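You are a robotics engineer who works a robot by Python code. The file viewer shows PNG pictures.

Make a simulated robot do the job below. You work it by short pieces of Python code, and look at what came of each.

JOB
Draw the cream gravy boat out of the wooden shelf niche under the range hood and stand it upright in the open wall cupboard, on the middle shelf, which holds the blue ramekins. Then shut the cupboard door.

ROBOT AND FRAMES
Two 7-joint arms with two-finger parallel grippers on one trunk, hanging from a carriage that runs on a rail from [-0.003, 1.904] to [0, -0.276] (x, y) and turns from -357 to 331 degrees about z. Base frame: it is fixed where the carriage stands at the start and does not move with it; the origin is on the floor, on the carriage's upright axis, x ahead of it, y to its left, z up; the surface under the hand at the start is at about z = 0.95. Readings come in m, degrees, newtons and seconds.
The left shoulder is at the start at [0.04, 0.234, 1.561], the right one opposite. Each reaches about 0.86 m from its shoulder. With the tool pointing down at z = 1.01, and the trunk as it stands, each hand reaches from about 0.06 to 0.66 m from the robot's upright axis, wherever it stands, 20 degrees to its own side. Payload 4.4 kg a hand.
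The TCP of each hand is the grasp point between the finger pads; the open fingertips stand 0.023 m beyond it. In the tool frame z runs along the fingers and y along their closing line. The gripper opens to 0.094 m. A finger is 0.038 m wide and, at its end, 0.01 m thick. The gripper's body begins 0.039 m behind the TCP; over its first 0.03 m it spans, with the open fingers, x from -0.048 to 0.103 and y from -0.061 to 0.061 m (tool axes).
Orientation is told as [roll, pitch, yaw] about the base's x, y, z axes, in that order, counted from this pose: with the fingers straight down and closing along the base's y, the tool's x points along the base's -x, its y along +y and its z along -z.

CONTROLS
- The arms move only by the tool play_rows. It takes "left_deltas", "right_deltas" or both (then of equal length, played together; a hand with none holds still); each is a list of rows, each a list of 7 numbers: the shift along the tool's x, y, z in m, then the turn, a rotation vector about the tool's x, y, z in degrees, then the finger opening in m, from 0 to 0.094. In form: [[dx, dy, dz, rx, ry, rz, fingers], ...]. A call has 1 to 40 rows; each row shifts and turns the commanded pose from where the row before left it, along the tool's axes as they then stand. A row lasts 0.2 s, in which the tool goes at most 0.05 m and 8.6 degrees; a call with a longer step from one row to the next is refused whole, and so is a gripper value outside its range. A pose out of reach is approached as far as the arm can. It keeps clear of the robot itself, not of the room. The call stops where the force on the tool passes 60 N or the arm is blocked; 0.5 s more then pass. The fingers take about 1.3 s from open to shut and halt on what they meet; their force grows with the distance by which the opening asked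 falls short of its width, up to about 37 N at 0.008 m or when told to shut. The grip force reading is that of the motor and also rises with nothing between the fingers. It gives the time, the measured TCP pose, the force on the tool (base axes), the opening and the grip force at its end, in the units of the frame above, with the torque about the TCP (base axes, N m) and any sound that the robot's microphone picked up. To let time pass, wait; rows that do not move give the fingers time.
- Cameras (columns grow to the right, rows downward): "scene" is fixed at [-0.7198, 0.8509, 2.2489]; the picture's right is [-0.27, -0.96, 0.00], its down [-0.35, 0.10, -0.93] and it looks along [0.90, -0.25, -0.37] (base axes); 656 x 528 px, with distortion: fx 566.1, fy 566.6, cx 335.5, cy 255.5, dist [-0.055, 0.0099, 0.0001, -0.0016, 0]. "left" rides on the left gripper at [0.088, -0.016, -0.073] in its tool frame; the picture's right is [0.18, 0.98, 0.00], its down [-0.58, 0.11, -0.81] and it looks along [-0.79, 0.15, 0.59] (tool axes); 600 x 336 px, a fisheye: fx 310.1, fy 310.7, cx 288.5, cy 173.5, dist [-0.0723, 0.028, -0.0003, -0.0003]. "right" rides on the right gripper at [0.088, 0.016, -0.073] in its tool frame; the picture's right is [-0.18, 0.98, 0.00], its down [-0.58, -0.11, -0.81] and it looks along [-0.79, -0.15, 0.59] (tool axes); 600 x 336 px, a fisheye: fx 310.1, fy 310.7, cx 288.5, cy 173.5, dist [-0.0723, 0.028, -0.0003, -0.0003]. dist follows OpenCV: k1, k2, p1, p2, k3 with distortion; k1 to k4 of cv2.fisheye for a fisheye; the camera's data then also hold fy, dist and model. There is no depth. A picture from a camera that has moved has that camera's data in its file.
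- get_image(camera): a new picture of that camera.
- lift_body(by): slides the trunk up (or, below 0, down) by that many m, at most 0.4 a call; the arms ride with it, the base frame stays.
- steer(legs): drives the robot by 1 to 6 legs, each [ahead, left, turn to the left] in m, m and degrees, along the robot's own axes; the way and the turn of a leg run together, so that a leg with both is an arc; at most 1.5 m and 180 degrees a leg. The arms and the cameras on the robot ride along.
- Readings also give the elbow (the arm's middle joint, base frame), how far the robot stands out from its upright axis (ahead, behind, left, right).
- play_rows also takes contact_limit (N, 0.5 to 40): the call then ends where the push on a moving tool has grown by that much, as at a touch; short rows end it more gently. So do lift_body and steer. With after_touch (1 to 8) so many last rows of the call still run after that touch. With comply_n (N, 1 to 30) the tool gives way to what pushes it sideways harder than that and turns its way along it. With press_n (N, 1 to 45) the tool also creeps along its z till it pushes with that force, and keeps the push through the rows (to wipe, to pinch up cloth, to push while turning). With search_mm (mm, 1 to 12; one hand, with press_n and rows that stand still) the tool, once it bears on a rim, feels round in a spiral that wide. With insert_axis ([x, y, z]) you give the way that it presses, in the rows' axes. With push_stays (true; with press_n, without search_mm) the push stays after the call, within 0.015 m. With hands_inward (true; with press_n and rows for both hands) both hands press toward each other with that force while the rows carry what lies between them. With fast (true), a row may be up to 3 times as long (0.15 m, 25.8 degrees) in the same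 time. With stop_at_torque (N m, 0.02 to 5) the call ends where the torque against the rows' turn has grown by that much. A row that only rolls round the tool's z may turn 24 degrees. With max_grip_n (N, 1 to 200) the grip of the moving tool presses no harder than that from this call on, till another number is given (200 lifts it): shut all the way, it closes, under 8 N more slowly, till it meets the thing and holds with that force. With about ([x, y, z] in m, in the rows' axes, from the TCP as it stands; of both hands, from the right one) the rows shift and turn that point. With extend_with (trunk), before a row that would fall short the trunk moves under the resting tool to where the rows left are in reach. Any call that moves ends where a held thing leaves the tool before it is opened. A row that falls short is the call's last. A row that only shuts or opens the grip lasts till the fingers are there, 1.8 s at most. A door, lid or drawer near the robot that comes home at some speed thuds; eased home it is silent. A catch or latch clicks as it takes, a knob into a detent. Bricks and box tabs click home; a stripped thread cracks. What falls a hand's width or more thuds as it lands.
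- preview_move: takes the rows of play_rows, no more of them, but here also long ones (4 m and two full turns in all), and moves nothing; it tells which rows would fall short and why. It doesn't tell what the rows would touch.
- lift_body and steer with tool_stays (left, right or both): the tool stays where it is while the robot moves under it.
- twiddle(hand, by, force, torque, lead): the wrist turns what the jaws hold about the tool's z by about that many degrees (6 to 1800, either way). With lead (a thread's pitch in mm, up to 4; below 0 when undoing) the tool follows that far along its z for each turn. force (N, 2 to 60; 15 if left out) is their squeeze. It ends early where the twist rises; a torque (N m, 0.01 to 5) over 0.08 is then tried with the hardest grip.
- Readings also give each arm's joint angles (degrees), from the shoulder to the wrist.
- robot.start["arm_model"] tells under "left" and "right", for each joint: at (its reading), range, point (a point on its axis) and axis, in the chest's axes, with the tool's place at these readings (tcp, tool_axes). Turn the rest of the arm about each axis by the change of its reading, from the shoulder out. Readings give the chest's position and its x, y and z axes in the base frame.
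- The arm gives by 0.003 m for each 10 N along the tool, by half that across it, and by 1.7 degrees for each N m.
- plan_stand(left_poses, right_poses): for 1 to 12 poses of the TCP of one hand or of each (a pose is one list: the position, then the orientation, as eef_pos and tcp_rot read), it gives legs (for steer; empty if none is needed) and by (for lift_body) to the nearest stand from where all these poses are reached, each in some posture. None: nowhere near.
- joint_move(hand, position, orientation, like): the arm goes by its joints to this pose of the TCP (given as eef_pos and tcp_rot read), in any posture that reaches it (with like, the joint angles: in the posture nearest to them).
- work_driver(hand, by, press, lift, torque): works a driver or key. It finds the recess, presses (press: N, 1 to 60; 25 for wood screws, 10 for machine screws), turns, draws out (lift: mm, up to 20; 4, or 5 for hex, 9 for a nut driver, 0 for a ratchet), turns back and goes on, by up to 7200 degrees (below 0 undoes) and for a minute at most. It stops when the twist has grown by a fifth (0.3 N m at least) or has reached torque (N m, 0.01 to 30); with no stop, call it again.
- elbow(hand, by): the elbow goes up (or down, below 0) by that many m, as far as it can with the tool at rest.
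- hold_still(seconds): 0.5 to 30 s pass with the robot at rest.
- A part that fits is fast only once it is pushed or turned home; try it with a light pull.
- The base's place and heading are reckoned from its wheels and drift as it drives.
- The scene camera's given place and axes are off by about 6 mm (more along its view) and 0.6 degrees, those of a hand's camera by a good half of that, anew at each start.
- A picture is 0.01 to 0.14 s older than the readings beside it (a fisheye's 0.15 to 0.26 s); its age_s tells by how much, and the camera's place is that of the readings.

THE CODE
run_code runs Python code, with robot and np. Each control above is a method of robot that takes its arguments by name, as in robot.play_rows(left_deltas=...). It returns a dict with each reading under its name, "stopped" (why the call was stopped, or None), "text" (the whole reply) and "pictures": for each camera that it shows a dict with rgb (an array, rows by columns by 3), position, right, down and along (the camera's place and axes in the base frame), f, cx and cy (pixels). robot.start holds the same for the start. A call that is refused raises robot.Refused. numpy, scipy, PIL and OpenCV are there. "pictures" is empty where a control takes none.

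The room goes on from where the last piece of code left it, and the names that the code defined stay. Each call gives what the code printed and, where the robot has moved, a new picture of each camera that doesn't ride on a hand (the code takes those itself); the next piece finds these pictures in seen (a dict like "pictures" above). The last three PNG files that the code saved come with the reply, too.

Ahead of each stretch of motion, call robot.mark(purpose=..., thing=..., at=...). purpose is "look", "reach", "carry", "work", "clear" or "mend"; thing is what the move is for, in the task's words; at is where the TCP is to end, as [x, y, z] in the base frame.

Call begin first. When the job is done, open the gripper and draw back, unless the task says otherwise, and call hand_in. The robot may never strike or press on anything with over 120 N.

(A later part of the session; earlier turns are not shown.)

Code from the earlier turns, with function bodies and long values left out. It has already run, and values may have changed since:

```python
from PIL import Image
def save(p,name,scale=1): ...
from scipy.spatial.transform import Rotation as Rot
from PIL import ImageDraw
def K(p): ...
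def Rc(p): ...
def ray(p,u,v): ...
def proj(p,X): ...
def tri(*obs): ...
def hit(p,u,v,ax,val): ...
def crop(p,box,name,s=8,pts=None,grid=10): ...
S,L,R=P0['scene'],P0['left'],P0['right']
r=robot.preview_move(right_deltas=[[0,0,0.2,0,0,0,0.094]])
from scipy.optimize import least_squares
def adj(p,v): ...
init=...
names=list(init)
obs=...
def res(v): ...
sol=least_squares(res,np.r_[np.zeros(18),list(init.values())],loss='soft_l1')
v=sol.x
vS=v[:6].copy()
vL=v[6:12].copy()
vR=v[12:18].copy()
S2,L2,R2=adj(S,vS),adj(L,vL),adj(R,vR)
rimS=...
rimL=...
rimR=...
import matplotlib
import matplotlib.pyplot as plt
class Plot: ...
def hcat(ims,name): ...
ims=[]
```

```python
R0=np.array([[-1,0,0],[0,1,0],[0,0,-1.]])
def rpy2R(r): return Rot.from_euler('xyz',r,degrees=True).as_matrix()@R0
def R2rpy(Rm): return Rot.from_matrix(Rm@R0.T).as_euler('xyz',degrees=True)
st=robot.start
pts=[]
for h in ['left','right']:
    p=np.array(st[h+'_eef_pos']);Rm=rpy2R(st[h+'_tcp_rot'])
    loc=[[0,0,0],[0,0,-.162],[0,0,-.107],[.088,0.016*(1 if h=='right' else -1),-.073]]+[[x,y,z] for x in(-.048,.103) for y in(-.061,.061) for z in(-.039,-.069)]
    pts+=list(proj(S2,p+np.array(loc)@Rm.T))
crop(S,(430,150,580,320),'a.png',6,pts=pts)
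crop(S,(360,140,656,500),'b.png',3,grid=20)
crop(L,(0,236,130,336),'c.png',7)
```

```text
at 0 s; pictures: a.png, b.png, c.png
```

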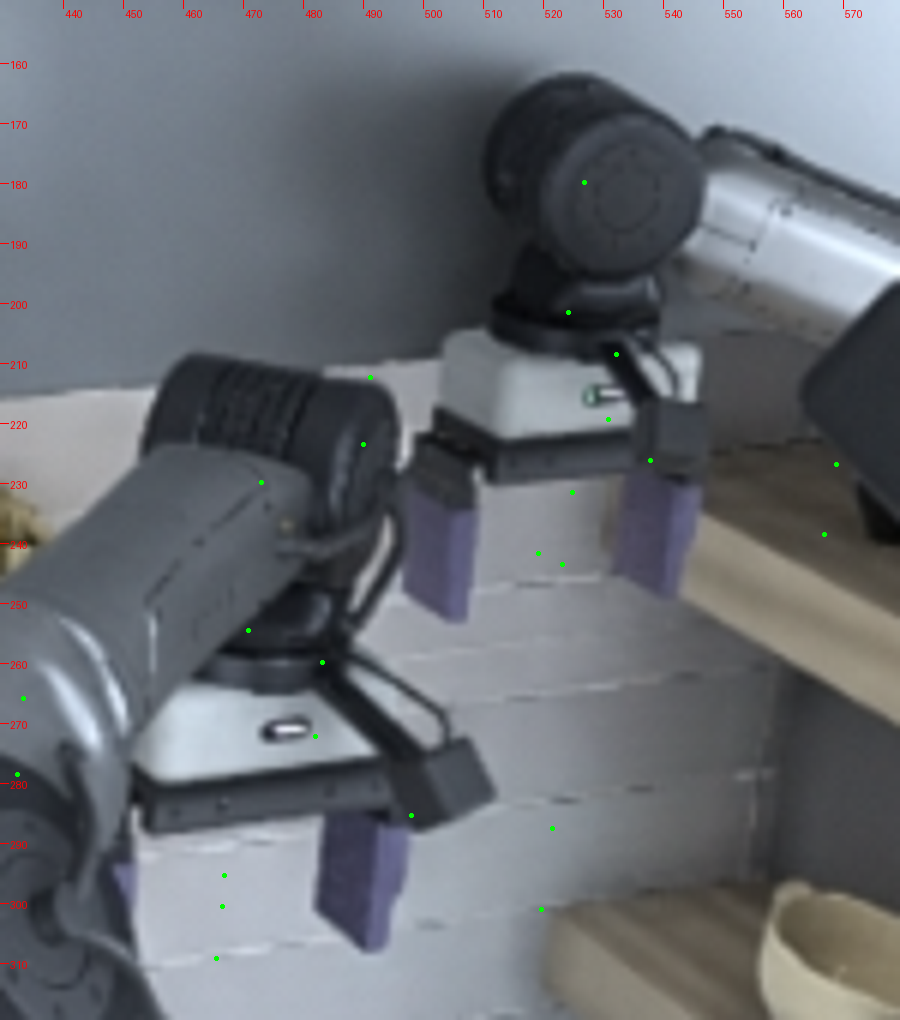

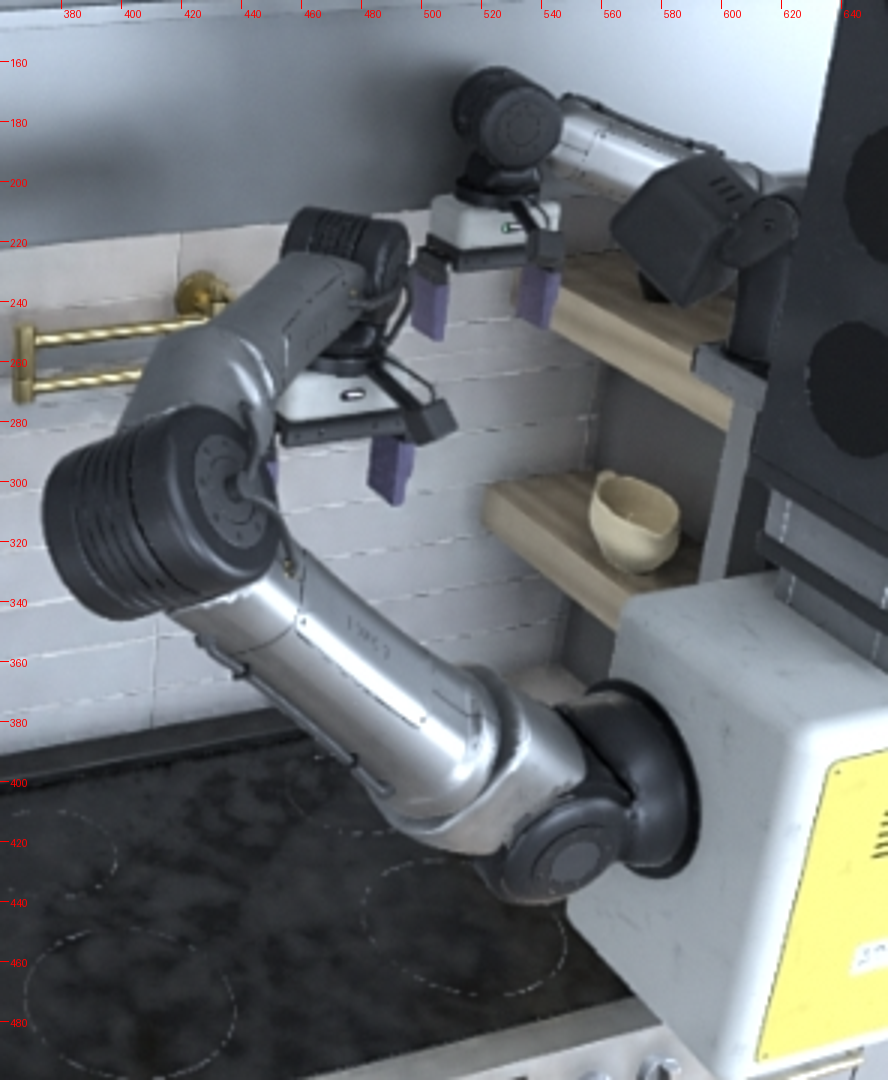

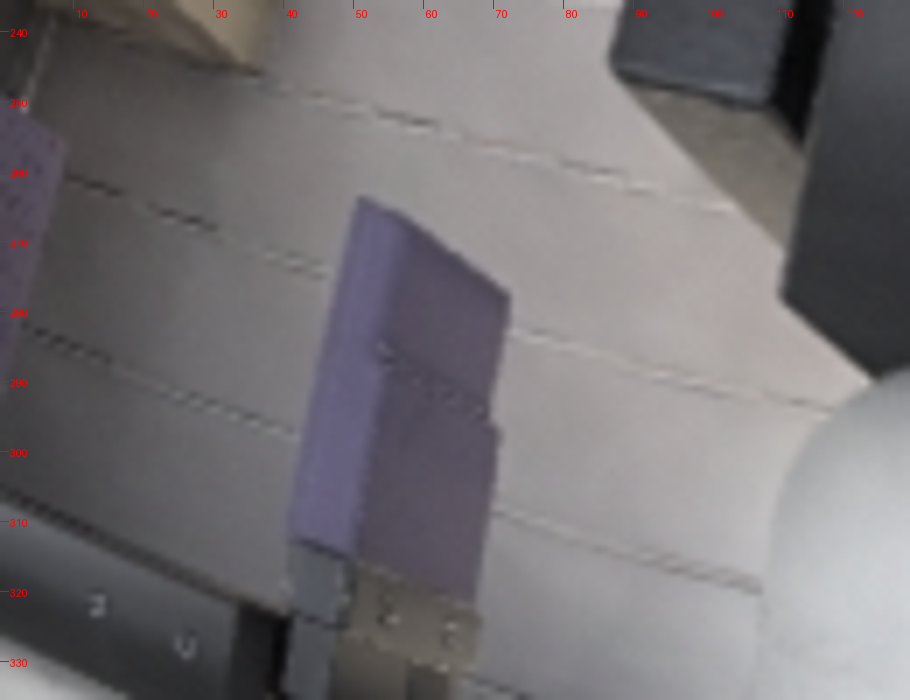

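```python
from scipy.spatial.transform import Slerp
from scipy.interpolate import CubicSpline, PchipInterpolator
AM=robot.start['arm_model']
def fk(h,q):
    m=AM[h]; Rm=np.eye(3); t=np.zeros(3); P=[];A=[]
    for i in range(7):
        p=Rm@np.array(m['point'][i])+t; a=Rm@np.array(m['axis'][i]); a/=np.linalg.norm(a); P.append(p);A.append(a)
        Ri=Rot.from_rotvec(a*np.radians(q[i]-m['at'][i])).as_matrix()
        Rm=Ri@Rm; t=Ri@(t-p)+p
    return Rm@np.array(m['tcp'])+t, Rm@np.array(m['tool_axes']).T, np.array(P),np.array(A)
def Rz(d): return Rot.from_euler('z',d,degrees=True).as_matrix()
def wfk(h,q,stand):
    y,hd,z=stand; o=np.array([0,y,z]); Q=Rz(hd); t,Rm,P,A=fk(h,q)
    return Q@t+o,Q@Rm,P@Q.T+o,A@Q.T
def ik(h,q,p,Rt,stand,it=30,null=0.0):
    q=np.array(q,float); rg=np.array(AM[h]['range']); mid=rg.mean(1); half=(rg[:,1]-rg[:,0])/2
    for k in range(it):
        t,Rm,P,A=wfk(h,q,stand)
        e=np.r_[p-t,0.3*Rot.from_matrix(Rt@Rm.T).as_rotvec()]
        if np.linalg.norm(e)<1e-4 and k>0: break
        J=np.r_[np.cross(A,t-P).T,0.3*A.T]
        Ji=J.T@np.linalg.inv(J@J.T+1e-5*np.eye(6)); dq=np.degrees(Ji@e)
        if k==0: dq+=(np.eye(7)-Ji@J)@(-null*((q-mid)/half)**3)
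        dq*=min(1,10/max(np.abs(dq).max(),1e-9)); q=np.clip(q+dq,rg[:,0],rg[:,1])
    return q,np.linalg.norm(e)
def TR(yaw,pitch,lean=0):
    # pitch forward from straight down, lean: top of the hand toward its left
    return Rz(yaw)@Rot.from_euler('x',-lean,degrees=True).as_matrix()@Rot.from_euler('y',-pitch,degrees=True).as_matrix()@R0
def path(keys,step=0.035,rstep=6.5,n=None,ease=(2.5,3)):
    # keys: (pos,R,opening); smooth curve through them, eased at both ends
    Pk=np.array([k[0] for k in keys],float); Rk=Rot.from_matrix([k[1] for k in keys]); G=np.array([k[2] for k in keys])
    seg=np.maximum(np.linalg.norm(np.diff(Pk,axis=0),axis=1)/step,np.degrees((Rk[1:]*Rk[:-1].inv()).magnitude())/rstep)
    s=np.r_[0,np.cumsum(np.maximum(seg,1e-3))]
    cp=PchipInterpolator(s,Pk); cr=PchipInterpolator(s,(Rk*Rk[0].inv()).as_rotvec())
    if n is None: n=int(np.ceil(s[-1]+(ease[0]+ease[1])/2-1))
    i=np.arange(n); w=np.minimum(1,np.minimum((i+1)/ease[0],(n-i)/ease[1])); u=np.cumsum(w)/w.sum()*s[-1]
    return [(cp(x),(Rot.from_rotvec(cr(x))*Rk[0]).as_matrix(),float(np.interp(x,s,G))) for x in u]
def rows(start,poses):
    p,Rm=start[:2]; out=[]
    for p2,R2_,g in poses:
        out.append([float(a) for a in np.r_[Rm.T@(p2-p),np.degrees(Rot.from_matrix(Rm.T@R2_).as_rotvec()),min(max(g,0),0.094)]]); p,Rm=p2,R2_
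    return out
def cur(h,r=None):
    r=r or last; return np.array(r[h+'_eef_pos']),rpy2R(r[h+'_tcp_rot']),min(r[h+'_opening'],0.094)
def sim(h,q,poses,stand,null=3,every=4,pr=True):
    for i,(p,Rm,g) in enumerate(poses):
        q,e=ik(h,q,p,Rm,stand,null=null); t,_,P,A=wfk(h,q,stand)
        if pr and (i%every==every-1 or i==len(poses)-1 or e>2e-3): print(i,q.round(0),'el',P[3].round(2),'wr',P[5].round(3),'e %.4f'%e)
    return q
np.set_printoptions(suppress=True,linewidth=160,precision=4)
last=robot.start
qL=np.array(last['left_joint angles']);qR=np.array(last['right_joint angles'])
st0=(0,0,1.561)
def carry(pose,s0,s1):
    Q=Rz(s1[1]-s0[1]); return Q@(pose[0]-[0,s0[0],s0[2]])+[0,s1[0],s1[2]],Q@pose[1],pose[2]
print('head',[hit(S2,u,w,1,0) for u,w in [(563,215),(585,240),(592,190),(592,255),(640,130)]])
print('RIGHT')
tuck=(np.array([.30,-.30,1.30]),TR(30,35),0.05)
for tuck in [(np.array([.30,-.26,1.66]),TR(45,35),0.05),(np.array([.27,-.36,1.50]),TR(60,45),0.05)]:
    print('tuck')
    q=sim('right',qR,path([cur('right'),tuck]),st0)
    stD=(0.95,-10,1.62)
    hp=(np.array([.354,.728,1.56]),TR(65,60),0.04)
    q=sim('right',q,path([carry(tuck,st0,stD),hp]),stD)
    H=np.array([.68,.755,0])
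    arc=[(Rz(-a)@(hp[0]-H)+H,TR(65-a/2,60),0) for a in np.arange(4,88,4)]
    q=sim('right',q,arc,stD)
print('LEFT')
stG=(-0.15,-35,1.561)
gp=(np.array([.787,-.41,1.33]),TR(-40,45),0.04)
look=(np.array([.55,-.22,1.44]),TR(-40,45),0.094)
l0=carry(look,stG,st0); print(l0[0])
q=sim('left',qL,path([cur('left'),l0]),st0)
q=sim('left',q,path([look,gp]),stG)
print(robot.plan_stand(left_poses=[list(gp[0])+list(R2rpy(gp[1]))]))
print(robot.plan_stand(left_poses=[[.82,.887,1.875]+list(R2rpy(TR(-25,45)))]))
```

```text
head [array([0.3341, 0.    , 1.8449]), array([ 0.2486, -0.    ,  1.8134]), array([0.2529, 0.    , 1.9268]), array([0.2193, 0.    , 1.7889]), array([0.1504, 0.    , 2.0724])]
RIGHT
tuck
3 [ 121.   27.  -74.  103.  116. -103.   71.] el [ 0.33 -0.38  1.75] wr [ 0.374 -0.076  1.874] e 0.0000
7 [116.  51. -64. 128. 115. -96.  53.] el [ 0.26 -0.51  1.69] wr [ 0.29  -0.217  1.83 ] e 0.0000
11 [109.  75. -55. 137. 119. -88.  28.] el [ 0.15 -0.59  1.62] wr [ 0.234 -0.326  1.793] e 0.0000
3 [ 91.  76. -61. 142. 107. -60.  11.] el [0.05 0.34 1.64] wr [0.23  0.592 1.745] e 0.0000
7 [ 74.  70. -68. 137. 103. -40. -13.] el [0.09 0.35 1.59] wr [0.295 0.601 1.641] e 0.0000
3 [ 77.  53. -71. 143.  66. -47.  31.] el [0.19 0.39 1.57] wr [0.283 0.701 1.641] e 0.0000
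7 [ 77.  32. -72. 138.  47. -63.  51.] el [0.29 0.48 1.56] wr [0.297 0.799 1.641] e 0.0000
11 [ 78.  17. -75. 125.  38. -71.  57.] el [0.34 0.57 1.55] wr [0.336 0.887 1.641] e 0.0000
15 [ 80.   5. -76. 107.  34. -71.  59.] el [0.36 0.64 1.56] wr [0.395 0.96  1.641] e 0.0000
19 [ 82.  -5. -77.  85.  32. -66.  58.] el [0.37 0.71 1.57] wr [0.47  1.012 1.641] e 0.0000
20 [ 82.  -7. -77.  79.  31. -65.  57.] el [0.37 0.72 1.58] wr [0.49  1.022 1.641] e 0.0000
tuck
3 [ 118.   27.  -76.  106.  115. -101.   72.] el [ 0.34 -0.38  1.73] wr [ 0.384 -0.075  1.845] e 0.0000
7 [109.  53. -69. 133. 109. -90.  56.] el [ 0.27 -0.52  1.65] wr [ 0.312 -0.213  1.767] e 0.0000
11 [ 95.  89. -65. 144. 111. -70.  14.] el [ 0.07 -0.61  1.58] wr [ 0.257 -0.36   1.685] e 0.0141
12 [ 92.  99. -67. 144. 115. -65.  -2.] el [ 0.01 -0.61  1.57] wr [ 0.243 -0.397  1.663] e 0.0163
13 [ 91. 107. -73. 144. 119. -61. -19.] el [-0.04 -0.6   1.57] wr [ 0.227 -0.428  1.638] e 0.0066
15 [ 91. 114. -79. 142. 124. -60. -36.] el [-0.08 -0.59  1.56] wr [ 0.213 -0.459  1.615] e 0.0000
3 [ 89.  95. -79. 144. 117. -47. -25.] el [-0.07  0.34  1.63] wr [0.201 0.522 1.66 ] e 0.0000
7 [ 86.  73. -80. 138. 106. -36. -15.] el [0.08 0.34 1.61] wr [0.287 0.594 1.643] e 0.0000
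8 [ 85.  71. -80. 137. 105. -36. -15.] el [0.09 0.35 1.61] wr [0.295 0.601 1.641] e 0.0000
3 [ 86.  54. -81. 143.  64. -41.  35.] el [0.19 0.39 1.61] wr [0.283 0.701 1.641] e 0.0000
7 [ 84.  34. -79. 138.  46. -58.  56.] el [0.29 0.48 1.59] wr [0.297 0.799 1.641] e 0.0000
11 [ 84.  18. -80. 125.  38. -67.  62.] el [0.34 0.57 1.58] wr [0.336 0.887 1.641] e 0.0000
15 [ 84.   6. -81. 107.  35. -68.  63.] el [0.37 0.64 1.59] wr [0.395 0.96  1.641] e 0.0000
19 [ 85.  -4. -81.  85.  34. -64.  61.] el [0.37 0.7  1.59] wr [0.47  1.012 1.641] e 0.0000
20 [ 85.  -6. -81.  79.  34. -63.  60.] el [0.37 0.72 1.6 ] wr [0.49  1.022 1.641] e 0.0000
LEFT
[0.4907 0.2581 1.44  ]
3 [  -2.  128.   32.  134.  -55.   72. -126.] el [0.08 0.52 1.8 ] wr [0.291 0.275 1.775] e 0.0000
7 [ -20.  132.   26.  138.  -97.   48. -105.] el [0.16 0.51 1.79] wr [0.337 0.271 1.654] e 0.0000
11 [ -43.  131.   31.  133. -138.   47.  -82.] el [0.24 0.51 1.73] wr [0.377 0.268 1.555] e 0.0000
3 [ -56.  141.   35.  112. -136.   37.  -84.] el [0.51 0.05 1.71] wr [ 0.545 -0.212  1.516] e 0.0000
6 [ -66.  147.   39.   88. -126.   28.  -96.] el [ 0.53 -0.    1.67] wr [ 0.632 -0.261  1.5  ] e 0.0349
7 [ -66.  147.   39.   80. -121.   25. -101.] el [ 0.53 -0.    1.67] wr [ 0.673 -0.254  1.521] e 0.0939
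8 [ -66.  147.   39.   73. -114.   22. -107.] el [ 0.53 -0.    1.67] wr [ 0.71  -0.242  1.543] e 0.1542
9 [ -66.  147.   39.   68. -108.   20. -112.] el [ 0.53 -0.    1.67] wr [ 0.732 -0.231  1.558] e 0.1951
10 [ -66.  147.   39.   65. -105.   19. -114.] el [ 0.53 -0.    1.67] wr [ 0.742 -0.225  1.565] e 0.2156
{'stopped': None, 'text': 'legs: [[0.0002, -0.1486, 0.0], [0.0, 0.0, -60.0]]\nby: 0.0', 'legs': [[0.0002, -0.1486, 0.0], [0.0, 0.0, -60.0]], 'by': 0.0, 'pictures': {}}
{'stopped': None, 'text': 'legs: [[-0.0011, 0.7514, 0.0], [0.0, 0.0, -60.0]]\nby: 0.0', 'legs': [[-0.0011, 0.7514, 0.0], [0.0, 0.0, -60.0]], 'by': 0.0, 'pictures': {}}
at 0 s; pictures: scene
```

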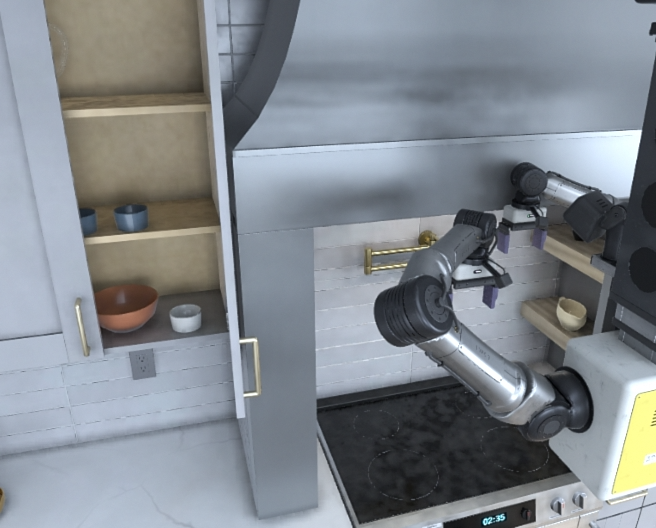

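```python
look=(np.array([.58,-.235,1.44]),TR(-40,45),0.094)
for stG in [(-0.2,-45,1.31),(-0.25,-45,1.31),(-0.2,-55,1.31),(-0.25,-50,1.36),(-0.25,-45,1.26),(-0.25,-35,1.26)]:
    print('==',stG)
    s0=carry(cur('left'),st0,stG); print(s0[0])
    ps=path([s0,look])+path([look,gp])
    q=sim('left',qL,ps,stG,every=6)
    print(robot.preview_move(left_deltas=rows(s0,ps))['text'])
print('PLACE')
pl=(np.array([.82,.887,1.875]),TR(-25,45),0.0)
pre=(np.array([.55,.95,1.875]),TR(-25,45),0.0)
for stP in [(0.75,-35,1.61),(0.8,-45,1.61),(0.75,-45,1.61),(0.8,-35,1.625)]:
    print('==',stP)
    s0=carry(cur('left'),st0,stP); print(s0[0])
    ps=path([s0,pre,pl])
    q=sim('left',qL,ps,stP,every=6)
    print(robot.preview_move(left_deltas=rows(s0,ps))['text'])
```

```text
== (-0.2, -45, 1.31)
[ 0.3793 -0.1842  1.4485]
5 [   5.  120.   29.  123.  -70.   76. -132.] el [0.43 0.15 1.51] wr [ 0.458 -0.164  1.579] e 0.0000
11 [ -10.  122.   28.  114.  -88.   57. -130.] el [0.46 0.11 1.51] wr [ 0.542 -0.203  1.528] e 0.0000
17 [ -42.  136.   35.   83.  -83.   40. -140.] el [ 0.52 -0.04  1.5 ] wr [ 0.677 -0.317  1.457] e 0.0000
19 [ -48.  139.   37.   76.  -80.   39. -144.] el [ 0.52 -0.06  1.49] wr [ 0.699 -0.336  1.445] e 0.0000
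every row is in reach
== (-0.25, -45, 1.31)
[ 0.3793 -0.2342  1.4485]
5 [  11.  113.   27.  125.  -71.   83. -134.] el [0.43 0.13 1.47] wr [ 0.458 -0.178  1.579] e 0.0000
11 [  -1.  113.   24.  117.  -89.   64. -136.] el [0.46 0.11 1.47] wr [ 0.542 -0.203  1.528] e 0.0000
17 [ -36.  130.   31.   89.  -84.   40. -142.] el [ 0.51 -0.04  1.5 ] wr [ 0.677 -0.317  1.457] e 0.0000
19 [ -42.  133.   33.   82.  -81.   39. -145.] el [ 0.52 -0.07  1.49] wr [ 0.699 -0.336  1.445] e 0.0000
every row is in reach
== (-0.2, -55, 1.31)
[ 0.3763 -0.2503  1.4485]
5 [  18.  112.   25.  127.  -69.   91. -129.] el [0.48 0.11 1.47] wr [ 0.449 -0.188  1.585] e 0.0000
11 [  20.  102.   15.  123.  -94.   83. -131.] el [0.51 0.11 1.4 ] wr [ 0.519 -0.184  1.54 ] e 0.0000
17 [ -21.  120.   22.   98.  -93.   49. -134.] el [0.53 0.   1.48] wr [ 0.654 -0.298  1.468] e 0.0000
20 [ -34.  125.   26.   86.  -88.   42. -139.] el [ 0.54 -0.05  1.48] wr [ 0.699 -0.336  1.445] e 0.0000
every row is in reach
== (-0.25, -50, 1.36)
[ 0.3792 -0.2673  1.4985]
5 [  22.  102.   20.  131.  -78.   92. -130.] el [0.48 0.11 1.45] wr [ 0.459 -0.186  1.593] e 0.0000
11 [  23.   99.    2.  125. -100.   74. -134.] el [0.49 0.1  1.43] wr [ 0.542 -0.203  1.528] e 0.0000
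17 [ -31.  122.   22.   96.  -95.   38. -134.] el [ 0.53 -0.03  1.52] wr [ 0.677 -0.317  1.457] e 0.0000
19 [ -38.  126.   25.   90.  -92.   35. -137.] el [ 0.54 -0.06  1.52] wr [ 0.699 -0.336  1.445] e 0.0000
every row is in reach
== (-0.25, -45, 1.26)
[ 0.3793 -0.2342  1.3985]
5 [  11.  117.   30.  119.  -67.   84. -137.] el [0.42 0.12 1.44] wr [ 0.458 -0.178  1.565] e 0.0000
11 [  -1.  117.   28.  111.  -82.   66. -140.] el [0.45 0.1  1.44] wr [ 0.542 -0.203  1.528] e 0.0000
17 [ -34.  131.   34.   85.  -79.   46. -148.] el [ 0.5  -0.04  1.46] wr [ 0.677 -0.317  1.457] e 0.0000
19 [ -40.  134.   36.   78.  -76.   44. -151.] el [ 0.51 -0.07  1.45] wr [ 0.699 -0.336  1.445] e 0.0000
every row is in reach
== (-0.25, -35, 1.26)
[ 0.3708 -0.1685  1.3985]
5 [  -1.  125.   36.  116.  -63.   74. -140.] el [0.36 0.14 1.49] wr [ 0.455 -0.162  1.565] e 0.0000
11 [ -17.  129.   37.  105.  -76.   55. -143.] el [0.41 0.09 1.49] wr [ 0.542 -0.203  1.528] e 0.0000
17 [ -46.  144.   44.   75.  -71.   43. -154.] el [ 0.48 -0.05  1.46] wr [ 0.677 -0.317  1.457] e 0.0000
19 [ -51.  147.   47.   67.  -69.   43. -157.] el [ 0.49 -0.08  1.45] wr [ 0.699 -0.336  1.445] e 0.0000
every row is in reach
PLACE
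== (0.75, -35, 1.61)
[0.3708 0.8315 1.7485]
5 [  24.  114.   32.  112.  -69.   98. -141.] el [0.33 1.22 1.77] wr [0.4   0.984 1.985] e 0.0000
11 [   2.  119.   31.   85.  -74.   78. -161.] el [0.37 1.17 1.81] wr [0.571 0.988 1.99 ] e 0.0000
14 [ -22.  128.   40.   60.  -68.   72. -172.] el [0.42 1.08 1.83] wr [0.678 0.954 1.99 ] e 0.0057
15 [ -31.  130.   51.   52.  -72.   74. -172.] el [0.45 1.05 1.82] wr [0.703 0.942 1.99 ] e 0.0196
16 [ -37.  131.   61.   47.  -77.   77. -172.] el [0.46 1.04 1.81] wr [0.716 0.935 1.99 ] e 0.0277
left hand would fall short: row 16, 17 (row 16: joint 7 at its end (1 is at the shoulder); short by 0.01 m and 0.0 degrees; another posture of the arm reaches the last pose; with extend_with the robot looks for a place from which the rows are in reach)
== (0.8, -45, 1.61)
[0.3793 0.8158 1.7485]
5 [  32.  114.   30.  116.  -67.  106. -133.] el [0.39 1.22 1.77] wr [0.394 0.976 1.983] e 0.0000
11 [  21.  113.   24.   96.  -82.   91. -151.] el [0.41 1.2  1.77] wr [0.541 0.992 1.99 ] e 0.0000
17 [ -17.  127.   32.   57.  -70.   72. -171.] el [0.47 1.07 1.83] wr [0.716 0.935 1.99 ] e 0.0000
every row is in reach
== (0.75, -45, 1.61)
[0.3793 0.7658 1.7485]
5 [  38.  109.   29.  116.  -67.  114. -135.] el [0.4  1.18 1.73] wr [0.39  0.965 1.982] e 0.0000
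11 [  29.  108.   23.   95.  -86.   99. -156.] el [0.42 1.16 1.74] wr [0.535 0.995 1.99 ] e 0.0000
16 [  -9.  121.   32.   60.  -75.   76. -172.] el [0.46 1.06 1.81] wr [0.703 0.943 1.99 ] e 0.0075
17 [ -15.  122.   38.   56.  -77.   77. -172.] el [0.47 1.05 1.81] wr [0.716 0.935 1.99 ] e 0.0146
left hand would fall short: row 18 (row 18: joint 7 at its end (1 is at the shoulder); short by 0.011 m and 0.0 degrees; another posture of the arm reaches the last pose; with extend_with the robot looks for a place from which the rows are in reach)
== (0.8, -35, 1.625)
[0.3708 0.8815 1.7635]
5 [  19.  118.   32.  115.  -68.   90. -136.] el [0.32 1.26 1.81] wr [0.401 0.989 1.987] e 0.0000
11 [  -3.  123.   32.   89.  -74.   73. -154.] el [0.37 1.2  1.84] wr [0.572 0.984 1.99 ] e 0.0000
16 [ -34.  136.   45.   51.  -66.   68. -172.] el [0.45 1.07 1.85] wr [0.716 0.935 1.99 ] e 0.0058
every row is in reach
at 0 s; pictures: scene
```

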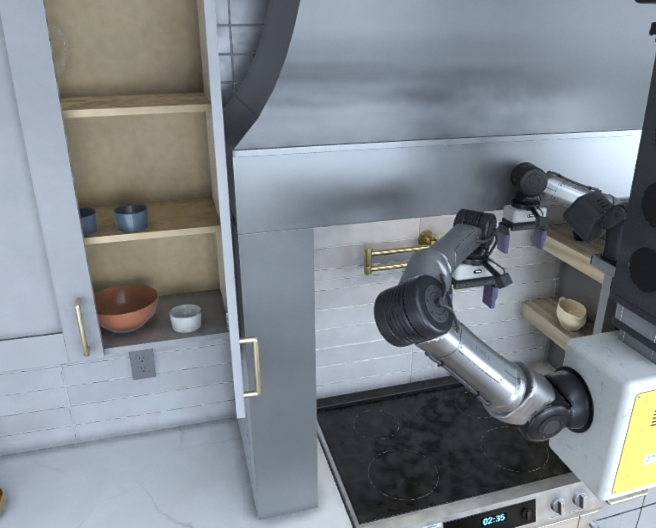

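```python
stG=(-0.15,-35,1.561)
look=(np.array([.56,-.22,1.43]),TR(-40,45),0.094)
l0=carry(look,stG,st0)
for seed in [[70,50,-70,120,90,-50,0],[45,50,-45,120,70,-50,0],[30,40,-30,120,40,-50,0]]:
    q1,e=ik('left',seed,look[0],look[1],stG,it=100); print('target',q1.round(1),e,wfk('left',q1,stG)[2][3])
    for a in np.linspace(0,1,6):
        t,Rm,P,A=wfk('left',qL+(q1-qL)*a,stG); print('  ',t.round(3),Rm[:,2].round(2),'el',P[3].round(2),'wr',P[5].round(3))
    q=sim('left',q1,path([look,gp]),stG,every=5)
    cy=(np.array([.33,.42,1.42]),TR(10,45),0)
    q=sim('left',q,path([gp,look,carry(cy,st0,stG)]),stG,every=10)
    stP=(0.8,-35,1.62)
    q=sim('left',q,path([carry(cy,st0,stP),pre,pl]),stP,every=5)
```

```text
target [ 69.8  63.5 -69.6 131.5  45.1 -75.7  63.5] 2.9283858156120763e-06 [0.5036 0.1768 1.5047]
   [ 0.371 -0.069  1.7  ] [ 0. -0. -1.] el [0.32 0.25 1.82] wr [ 0.371 -0.069  1.862]
   [ 0.396 -0.107  1.707] [-0.26 -0.72 -0.65] el [0.33 0.31 1.73] wr [0.438 0.009 1.811]
   [ 0.475 -0.122  1.733] [-0.08 -1.    0.  ] el [0.36 0.33 1.65] wr [0.487 0.039 1.732]
   [ 0.574 -0.136  1.686] [ 0.37 -0.9   0.22] el [0.41 0.31 1.57] wr [0.514 0.01  1.651]
   [ 0.613 -0.184  1.56 ] [ 0.64 -0.75 -0.16] el [0.46 0.25 1.52] wr [ 0.51  -0.061  1.587]
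   [ 0.56 -0.22  1.43] [ 0.54 -0.45 -0.71] el [0.5  0.18 1.5 ] wr [ 0.472 -0.146  1.545]
4 [ 69.  49. -72. 103.  43. -65.  53.] el [0.53 0.09 1.48] wr [ 0.576 -0.233  1.499] e 0.0000
9 [ 72.  28. -73.  60.  49. -49.  33.] el [ 0.52 -0.05  1.46] wr [ 0.691 -0.329  1.448] e 0.0000
10 [ 72.  26. -73.  55.  51. -48.  31.] el [ 0.52 -0.06  1.46] wr [ 0.699 -0.336  1.445] e 0.0000
9 [ 68.  63. -68. 131.  45. -76.  63.] el [0.5  0.17 1.5 ] wr [ 0.474 -0.15   1.545] e 0.0000
13 [ 63.  85. -67. 144.  45. -70.  69.] el [0.43 0.29 1.54] wr [ 0.44  -0.039  1.542] e 0.0183
14 [ 62.  93. -67. 144.  44. -67.  71.] el [0.4  0.32 1.57] wr [ 0.445 -0.005  1.539] e 0.0419
15 [ 60. 101. -69. 144.  42. -61.  72.] el [0.36 0.34 1.59] wr [0.445 0.032 1.537] e 0.0572
16 [ 60. 106. -71. 144.  41. -57.  73.] el [0.33 0.35 1.61] wr [0.443 0.057 1.535] e 0.0612
17 [ 59. 109. -72. 144.  40. -55.  74.] el [0.32 0.36 1.62] wr [0.441 0.069 1.533] e 0.0610
0 [ 60. 110. -68. 144.  47. -56.  71.] el [0.31 1.31 1.68] wr [0.442 1.019 1.616] e 0.0627
1 [ 62. 111. -59. 144.  59. -60.  65.] el [0.3  1.31 1.68] wr [0.439 1.018 1.662] e 0.0562
2 [ 65. 110. -48. 144.  72. -66.  59.] el [0.3  1.31 1.68] wr [0.427 1.011 1.713] e 0.0329
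4 [ 66. 100. -27. 139.  87. -84.  52.] el [0.35 1.29 1.67] wr [0.413 1.003 1.8  ] e 0.0000
7 [  98.   77.  -35.  123.   88. -115.   49.] el [0.46 1.21 1.66] wr [0.422 1.001 1.912] e 0.0024
8 [ 112.   75.  -47.  119.   89. -115.   47.] el [0.46 1.2  1.68] wr [0.426 1.001 1.94 ] e 0.0038
9 [ 121.   73.  -55.  114.   89. -115.   46.] el [0.45 1.2  1.7 ] wr [0.431 1.    1.963] e 0.0032
14 [ 126.   69.  -64.  103.   85. -112.   38.] el [0.46 1.18 1.72] wr [0.484 0.99  1.99 ] e 0.0000
19 [120.  54. -70.  65.  72. -95.  15.] el [0.5  1.09 1.75] wr [0.671 0.946 1.99 ] e 0.0001
21 [120.  48. -71.  49.  70. -90.   7.] el [0.5  1.05 1.77] wr [0.716 0.935 1.99 ] e 0.0000
target [ 46.3  54.9 -40.1 131.5  41.9 -87.1  51.4] 2.6147285594979496e-06 [0.487  0.1549 1.418 ]
   [ 0.371 -0.069  1.7  ] [ 0. -0. -1.] el [0.32 0.25 1.82] wr [ 0.371 -0.069  1.862]
   [ 0.394 -0.12   1.712] [-0.27 -0.74 -0.61] el [0.35 0.3  1.73] wr [ 0.437 -0.     1.812]
   [ 0.475 -0.134  1.749] [-0.07 -0.99  0.08] el [0.38 0.32 1.63] wr [0.486 0.027 1.735]
   [ 0.584 -0.132  1.703] [ 0.44 -0.84  0.31] el [0.42 0.3  1.54] wr [0.513 0.004 1.654]
   [ 0.628 -0.169  1.567] [ 0.73 -0.67 -0.12] el [0.46 0.24 1.47] wr [ 0.51  -0.06   1.587]
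   [ 0.56 -0.22  1.43] [ 0.54 -0.45 -0.71] el [0.49 0.15 1.42] wr [ 0.472 -0.146  1.545]
4 [ 52.  42. -47. 103.  37. -75.  40.] el [0.5  0.07 1.4 ] wr [ 0.576 -0.233  1.499] e 0.0000
9 [ 63.  23. -50.  60.  38. -57.  23.] el [ 0.5  -0.06  1.42] wr [ 0.691 -0.329  1.448] e 0.0000
10 [ 64.  21. -51.  55.  38. -55.  21.] el [ 0.5  -0.08  1.42] wr [ 0.699 -0.336  1.445] e 0.0000
9 [ 48.  55. -43. 131.  42. -86.  52.] el [0.49 0.15 1.42] wr [ 0.474 -0.15   1.545] e 0.0000
13 [ 34.  82. -35. 144.  45. -74.  66.] el [0.43 0.29 1.52] wr [ 0.44  -0.039  1.542] e 0.0182
14 [ 29.  94. -36. 144.  43. -65.  73.] el [0.4  0.32 1.58] wr [ 0.445 -0.005  1.54 ] e 0.0422
15 [ 28. 106. -42. 144.  38. -55.  81.] el [0.36 0.33 1.65] wr [0.446 0.032 1.538] e 0.0586
16 [ 30. 112. -48. 144.  35. -50.  85.] el [0.34 0.33 1.67] wr [0.443 0.056 1.537] e 0.0628
17 [ 31. 114. -51. 144.  33. -47.  87.] el [0.33 0.34 1.68] wr [0.441 0.068 1.536] e 0.0626
0 [ 31. 117. -47. 144.  39. -46.  85.] el [0.32 1.28 1.76] wr [0.442 1.019 1.619] e 0.0649
1 [ 31. 123. -40. 144.  51. -43.  80.] el [0.29 1.28 1.79] wr [0.439 1.017 1.666] e 0.0594
2 [ 31. 131. -32. 144.  67. -38.  72.] el [0.26 1.26 1.83] wr [0.426 1.011 1.716] e 0.0362
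4 [ 32. 141. -21. 139. 100. -36.  49.] el [0.2  1.24 1.88] wr [0.413 1.003 1.8  ] e 0.0000
9 [ 29. 138.   0. 114. 123. -60.  30.] el [0.22 1.24 1.88] wr [0.431 1.    1.963] e 0.0000
14 [ 19. 135.   8. 103. 121. -64.  27.] el [0.27 1.21 1.88] wr [0.484 0.99  1.99 ] e 0.0000
19 [-19. 138.  24.  65. 125. -61.  10.] el [0.4  1.1  1.88] wr [0.672 0.946 1.99 ] e 0.0000
21 [-30. 141.  30.  49. 128. -64.   3.] el [0.44 1.06 1.87] wr [0.716 0.935 1.99 ] e 0.0000
target [ 33.6  39.9 -19.9 131.5  35.1 -99.3  36.3] 7.992572381763826e-06 [0.4536 0.1017 1.3322]
   [ 0.371 -0.069  1.7  ] [ 0. -0. -1.] el [0.32 0.25 1.82] wr [ 0.371 -0.069  1.862]
   [ 0.395 -0.126  1.72 ] [-0.27 -0.79 -0.56] el [0.36 0.3  1.71] wr [0.438 0.001 1.81 ]
   [ 0.482 -0.13   1.767] [-0.04 -0.97  0.22] el [0.4  0.31 1.6 ] wr [0.488 0.028 1.731]
   [ 0.601 -0.113  1.716] [ 0.53 -0.73  0.43] el [0.43 0.28 1.49] wr [0.515 0.006 1.647]
   [ 0.644 -0.15   1.566] [ 0.82 -0.56 -0.08] el [0.45 0.21 1.4 ] wr [ 0.511 -0.059  1.58 ]
   [ 0.56 -0.22  1.43] [ 0.54 -0.45 -0.71] el [0.45 0.1  1.33] wr [ 0.472 -0.146  1.545]
4 [ 43.  32. -29. 103.  29. -83.  28.] el [0.47 0.03 1.34] wr [ 0.576 -0.233  1.499] e 0.0000
9 [ 57.  18. -35.  60.  28. -61.  15.] el [ 0.48 -0.08  1.39] wr [ 0.691 -0.329  1.448] e 0.0000
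10 [ 59.  17. -35.  55.  29. -59.  14.] el [ 0.48 -0.09  1.4 ] wr [ 0.699 -0.336  1.445] e 0.0000
9 [ 36.  43. -24. 131.  37. -97.  40.] el [0.46 0.11 1.35] wr [ 0.474 -0.15   1.545] e 0.0000
13 [ 12.  63.  -3. 144.  45. -90.  49.] el [0.41 0.25 1.4 ] wr [ 0.44  -0.04   1.541] e 0.0171
14 [ -4.  66.  12. 144.  46. -86.  51.] el [0.38 0.29 1.41] wr [ 0.445 -0.006  1.536] e 0.0388
15 [-18.  61.  28. 144.  47. -87.  46.] el [0.34 0.31 1.39] wr [0.445 0.03  1.531] e 0.0518
16 [-23.  57.  36. 144.  48. -88.  42.] el [0.31 0.31 1.38] wr [0.442 0.055 1.527] e 0.0544
17 [-26.  55.  39. 144.  48. -88.  40.] el [0.3  0.32 1.37] wr [0.44  0.067 1.525] e 0.0538
0 [-23.  57.  41. 144.  52. -90.  41.] el [0.31 1.27 1.44] wr [0.442 1.017 1.608] e 0.0549
1 [-19.  63.  45. 144.  61. -94.  45.] el [0.34 1.27 1.47] wr [0.441 1.016 1.656] e 0.0487
2 [-14.  71.  49. 144.  70. -97.  48.] el [0.37 1.27 1.52] wr [0.429 1.01  1.71 ] e 0.0288
4 [ -6.  84.  53. 139.  84. -99.  51.] el [0.4  1.27 1.61] wr [0.413 1.003 1.8  ] e 0.0001
9 [ -1. 106.  56. 114.  98. -98.  44.] el [0.39 1.25 1.75] wr [0.431 1.    1.963] e 0.0000
14 [ -5. 112.  53. 103.  98. -92.  37.] el [0.39 1.23 1.78] wr [0.484 0.99  1.99 ] e 0.0000
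19 [-29. 129.  52.  65. 104. -73.  16.] el [0.44 1.12 1.83] wr [0.671 0.946 1.99 ] e 0.0001
21 [-37. 135.  54.  49. 108. -72.   7.] el [0.46 1.07 1.83] wr [0.716 0.935 1.99 ] e 0.0000
at 0 s; pictures: none, as the robot has not moved
```

```python
crop(R,(0,0,120,170),'a.png',5)
print(hit(R,2,38,2,.95),hit(R,38,2,2,.95),hit(R,5,82,2,1.1),hit(R,12,12,2,0))
for yaw in [-10,-18]:
  for stP in [(0.8,-35,1.625),(0.8,-45,1.625),(0.85,-40,1.625),(0.85,-30,1.625),(0.9,-45,1.625)]:
    pl=(np.array([.815,.893,1.875]),TR(yaw,45),0.0)
    pre=(np.array([.55,.95,1.875]),TR(yaw,45),0.0)
    s0=carry(cur('left'),st0,stP)
    ps=path([s0,pre,pl])
    q=sim('left',qL,ps,stP,pr=False)
    print(yaw,stP,q.round(),robot.preview_move(left_deltas=rows(s0,ps))['text'][:90])
stG=(-0.19,-45,1.31)
look=(np.array([.57,-.25,1.43]),TR(-38,42),0.094)
l0=carry(look,stG,st0);print(l0[0])
q=sim('left',qL,path([cur('left'),l0]),st0)
gp=(np.array([.78,-.405,1.33]),TR(-33,45),0.04)
q=sim('left',q,path([look,gp]),stG)
cy=(np.array([.31,.36,1.561+.10]),TR(15,45),0)
q=sim('left',q,path([gp,look,carry(cy,st0,stG)]),stG)
for tuck in [(np.array([.30,-.22,1.66]),TR(50,35),0.05),(np.array([.30,-.20,1.68]),TR(70,50),0.05)]:
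    ps=path([cur('right'),tuck]); q=sim('right',qR,ps,st0); print(robot.preview_move(right_deltas=rows(cur('right'),ps))['text'])
```

```text
[ 0.3812 -1.1516  0.95  ] [ 0.3603 -0.8465  0.95  ] [ 0.53   -1.0976  1.1   ] [ 0.2792 -2.1553  0.    ]
-10 (0.8, -35, 1.625) [ -30.  139.   36.   55.  -71.   67. -155.] every row is in reach
-10 (0.8, -45, 1.625) [ -14.  128.   26.   65.  -80.   72. -151.] every row is in reach
-10 (0.85, -40, 1.625) [ -27.  138.   33.   58.  -74.   68. -150.] every row is in reach
-10 (0.85, -30, 1.625) [ -42.  147.   51.   45.  -75.   70. -154.] every row is in reach
-10 (0.9, -45, 1.625) [ -24.  137.   31.   60.  -76.   70. -145.] every row is in reach
-18 (0.8, -35, 1.625) [ -30.  137.   38.   54.  -67.   67. -164.] every row is in reach
-18 (0.8, -45, 1.625) [ -14.  126.   28.   64.  -76.   71. -161.] every row is in reach
-18 (0.85, -40, 1.625) [ -27.  136.   36.   58.  -71.   67. -159.] every row is in reach
-18 (0.85, -30, 1.625) [ -41.  147.   48.   45.  -66.   67. -164.] every row is in reach
-18 (0.9, -45, 1.625) [ -24.  135.   33.   60.  -73.   68. -154.] every row is in reach
[0.4455 0.3606 1.681 ]
3 [   4.  126.   32.  124.  -55.   83. -131.] el [0.05 0.53 1.8 ] wr [0.289 0.311 1.845] e 0.0000
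7 [  -2.  123.   28.  122.  -81.   66. -126.] el [0.07 0.54 1.78] wr [0.333 0.344 1.806] e 0.0000
8 [  -2.  123.   28.  121.  -83.   64. -125.] el [0.08 0.54 1.77] wr [0.338 0.347 1.801] e 0.0000
3 [ -20.  129.   29.  109.  -89.   53. -124.] el [0.47 0.07 1.54] wr [ 0.562 -0.245  1.509] e 0.0000
7 [ -41.  139.   33.   85.  -87.   42. -128.] el [ 0.51 -0.04  1.51] wr [ 0.66  -0.323  1.457] e 0.0000
9 [ -47.  142.   35.   78.  -85.   41. -131.] el [ 0.52 -0.07  1.5 ] wr [ 0.684 -0.343  1.445] e 0.0000
3 [ -29.  134.   34.   96.  -84.   50. -131.] el [0.49 0.02 1.53] wr [ 0.608 -0.284  1.511] e 0.0000
7 [  -9.  124.   31.  117.  -84.   62. -126.] el [0.45 0.12 1.53] wr [ 0.509 -0.204  1.549] e 0.0000
11 [  16.  112.   25.  138.  -85.   80. -114.] el [0.43 0.2  1.46] wr [ 0.403 -0.119  1.536] e 0.0000
13 [  24.  108.   22.  143.  -84.   86. -110.] el [0.43 0.21 1.44] wr [ 0.375 -0.097  1.525] e 0.0000
3 [ 121.   25.  -74.  103.  116. -103.   70.] el [ 0.34 -0.37  1.75] wr [ 0.375 -0.065  1.874] e 0.0000
7 [115.  47. -64. 127. 114. -94.  54.] el [ 0.28 -0.49  1.69] wr [ 0.293 -0.193  1.83 ] e 0.0000
11 [108.  68. -54. 138. 119. -86.  31.] el [ 0.19 -0.57  1.63] wr [ 0.24  -0.291  1.793] e 0.0000
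every row is in reach
3 [ 121.   22.  -74.   98.  115. -101.   69.] el [ 0.34 -0.35  1.75] wr [ 0.386 -0.05   1.883] e 0.0000
7 [115.  39. -64. 119. 112. -91.  53.] el [ 0.31 -0.45  1.7 ] wr [ 0.321 -0.157  1.85 ] e 0.0000
11 [103.  58. -51. 133. 117. -79.  28.] el [ 0.25 -0.54  1.63] wr [ 0.274 -0.265  1.807] e 0.0000
14 [ 95.  69. -43. 136. 125. -72.  10.] el [ 0.19 -0.58  1.6 ] wr [ 0.258 -0.317  1.784] e 0.0000
every row is in reach
at 0 s; pictures: scene, a.png
```

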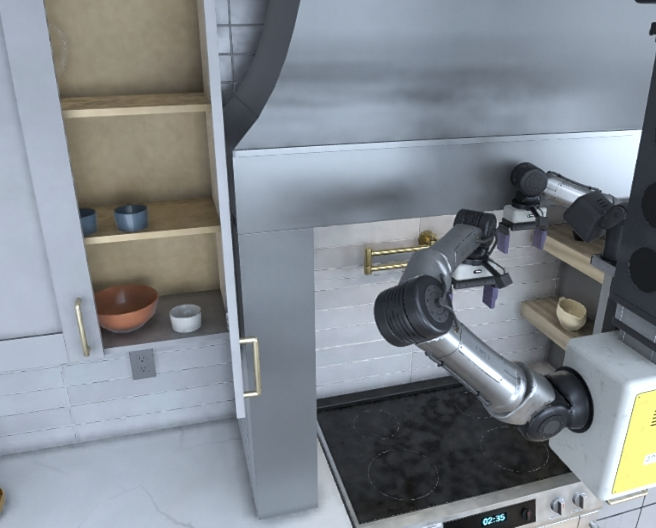

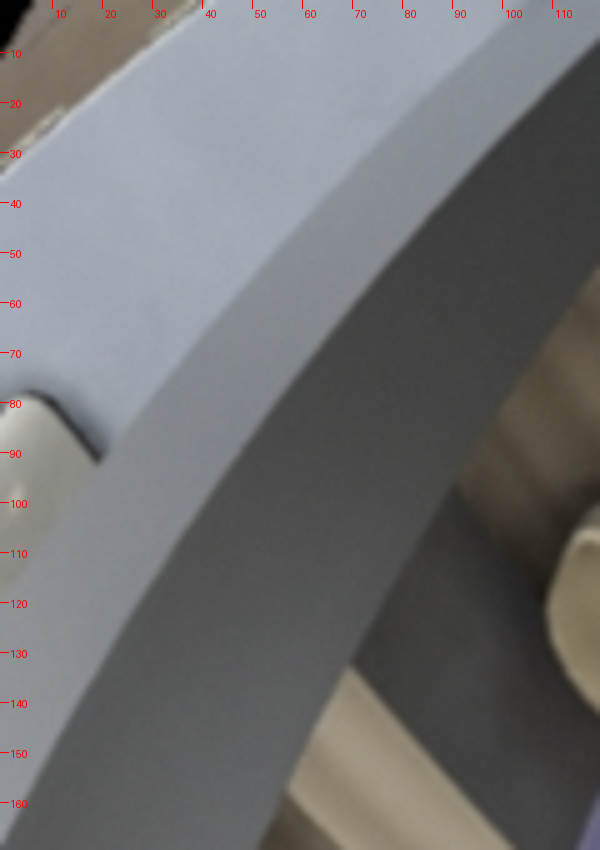

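```python
def show(r):
    global last; last=r
    print('stopped:',r['stopped'])
    for h in ['left','right']:
        print(h,r[h+'_eef_pos'],r[h+'_tcp_rot'],'F',r[h+'_ft_force'],'T',r[h+'_ft_torque'],'open',r[h+'_opening'],r[h+'_grasp_force'],'q',r[h+'_joint angles'],'el',r[h+'_elbow'])
    print('base',r['robot x, y, heading'],'chest',r['chest position'],'out',r['stands out'],'t',r['clock'])
    extra=[l for l in r['text'].split('\n') if l.split(':')[0] not in robot.start]
    if extra: print(extra)
def pic(c): return robot.get_image(camera=c)['pictures'][c]
def up(p,name,s=2): Image.fromarray(p['rgb']).resize((600*s,336*s),Image.LANCZOS).save(name)
tuck=(np.array([.30,-.25,1.67]),TR(45,30),0.094)
pL=path([cur('left'),l0],n=12); pR=path([cur('right'),tuck],n=12)
dl,dr=rows(cur('left'),pL),rows(cur('right'),pR)
pv=robot.preview_move(left_deltas=dl,right_deltas=dr)['text'];print(pv)
assert pv.startswith('every')
robot.mark(purpose='reach',thing='cream gravy boat',at=[.57,-.25,1.43])
show(robot.play_rows(left_deltas=dl,right_deltas=dr))
assert last['stopped'] is None
L1=pic('left');R1=pic('right')
show(robot.lift_body(by=-0.25))
L1b=pic('left');R1b=pic('right');S1b=pic('scene')
assert last['stopped'] is None
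show(robot.steer(legs=[[0.0746,-0.18,-45]]))
L3=pic('left');R3=pic('right');up(L3,'a.png');up(R3,'b.png');up(R1,'c.png')
```

```text
every row is in reach
stopped: None
left [0.4471, 0.3598, 1.6816] [-0.3, -42.2, 6.8] F [0.1, 0.8, -0.4] T [0.0, 0.03, 0.02] open 0.094 0.0 q [-1.5, 123.6, 26.1, 121.3, -82.5, 62.6, -125.1] el [0.0729, 0.5395, 1.78]
right [0.298, -0.2515, 1.6702] [0.1, -30.0, 45.1] F [0.3, -0.2, 0.7] T [-0.01, 0.02, -0.01] open 0.0942 0.1 q [118.7, 71.0, -64.6, 134.9, 122.3, -90.7, 29.3] el [0.1647, -0.5782, 1.6451]
base [0.0022, -0.0003, -0.1] chest [0.0006, -0.0011, 1.5615] out [0.482, 0.094, 0.623, 0.653] t 2.9
["left joints allow a turn about the tool's z of: [40.0, -300.0]", "right joints allow a turn about the tool's z of: [140.0, -210.0]"]
stopped: None
left [0.4475, 0.3596, 1.4312] [-0.2, -42.1, 6.9] F [0.1, -0.1, 1.3] T [0.01, 0.05, 0.0] open 0.094 0.1 q [-1.3, 124.1, 25.7, 121.2, -82.2, 62.2, -125.2] el [0.073, 0.5386, 1.5302]
right [0.2987, -0.2513, 1.4205] [0.1, -29.9, 45.0] F [0.0, -0.7, 0.7] T [0.0, 0.02, 0.01] open 0.0942 0.0 q [117.3, 70.7, -63.0, 134.8, 122.2, -91.3, 29.6] el [0.1684, -0.5796, 1.3934]
base [0.0022, -0.0003, -0.1] chest [0.0002, -0.0007, 1.3093] out [0.483, 0.094, 0.622, 0.652] t 6.5
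stopped: None
left [0.5718, -0.2397, 1.432] [-0.1, -42.1, -37.0] F [0.1, 0.7, 0.3] T [0.0, -0.01, 0.02] open 0.094 0.1 q [-1.3, 124.1, 25.7, 121.2, -82.2, 62.3, -125.2] el [0.4266, 0.1436, 1.5316]
right [0.0416, -0.5793, 1.4193] [0.1, -29.9, 1.1] F [0.3, -0.1, 0.3] T [-0.02, -0.01, 0.04] open 0.0942 0.1 q [117.3, 70.7, -63.0, 134.9, 122.1, -91.2, 29.6] el [-0.2811, -0.7256, 1.3907]
base [-0.0012, -0.19, -43.9] chest [0.0002, -0.1899, 1.3116] out [0.482, 0.094, 0.622, 0.652] t 9.0
at 9 s; pictures: scene, a.png, b.png, c.png
```

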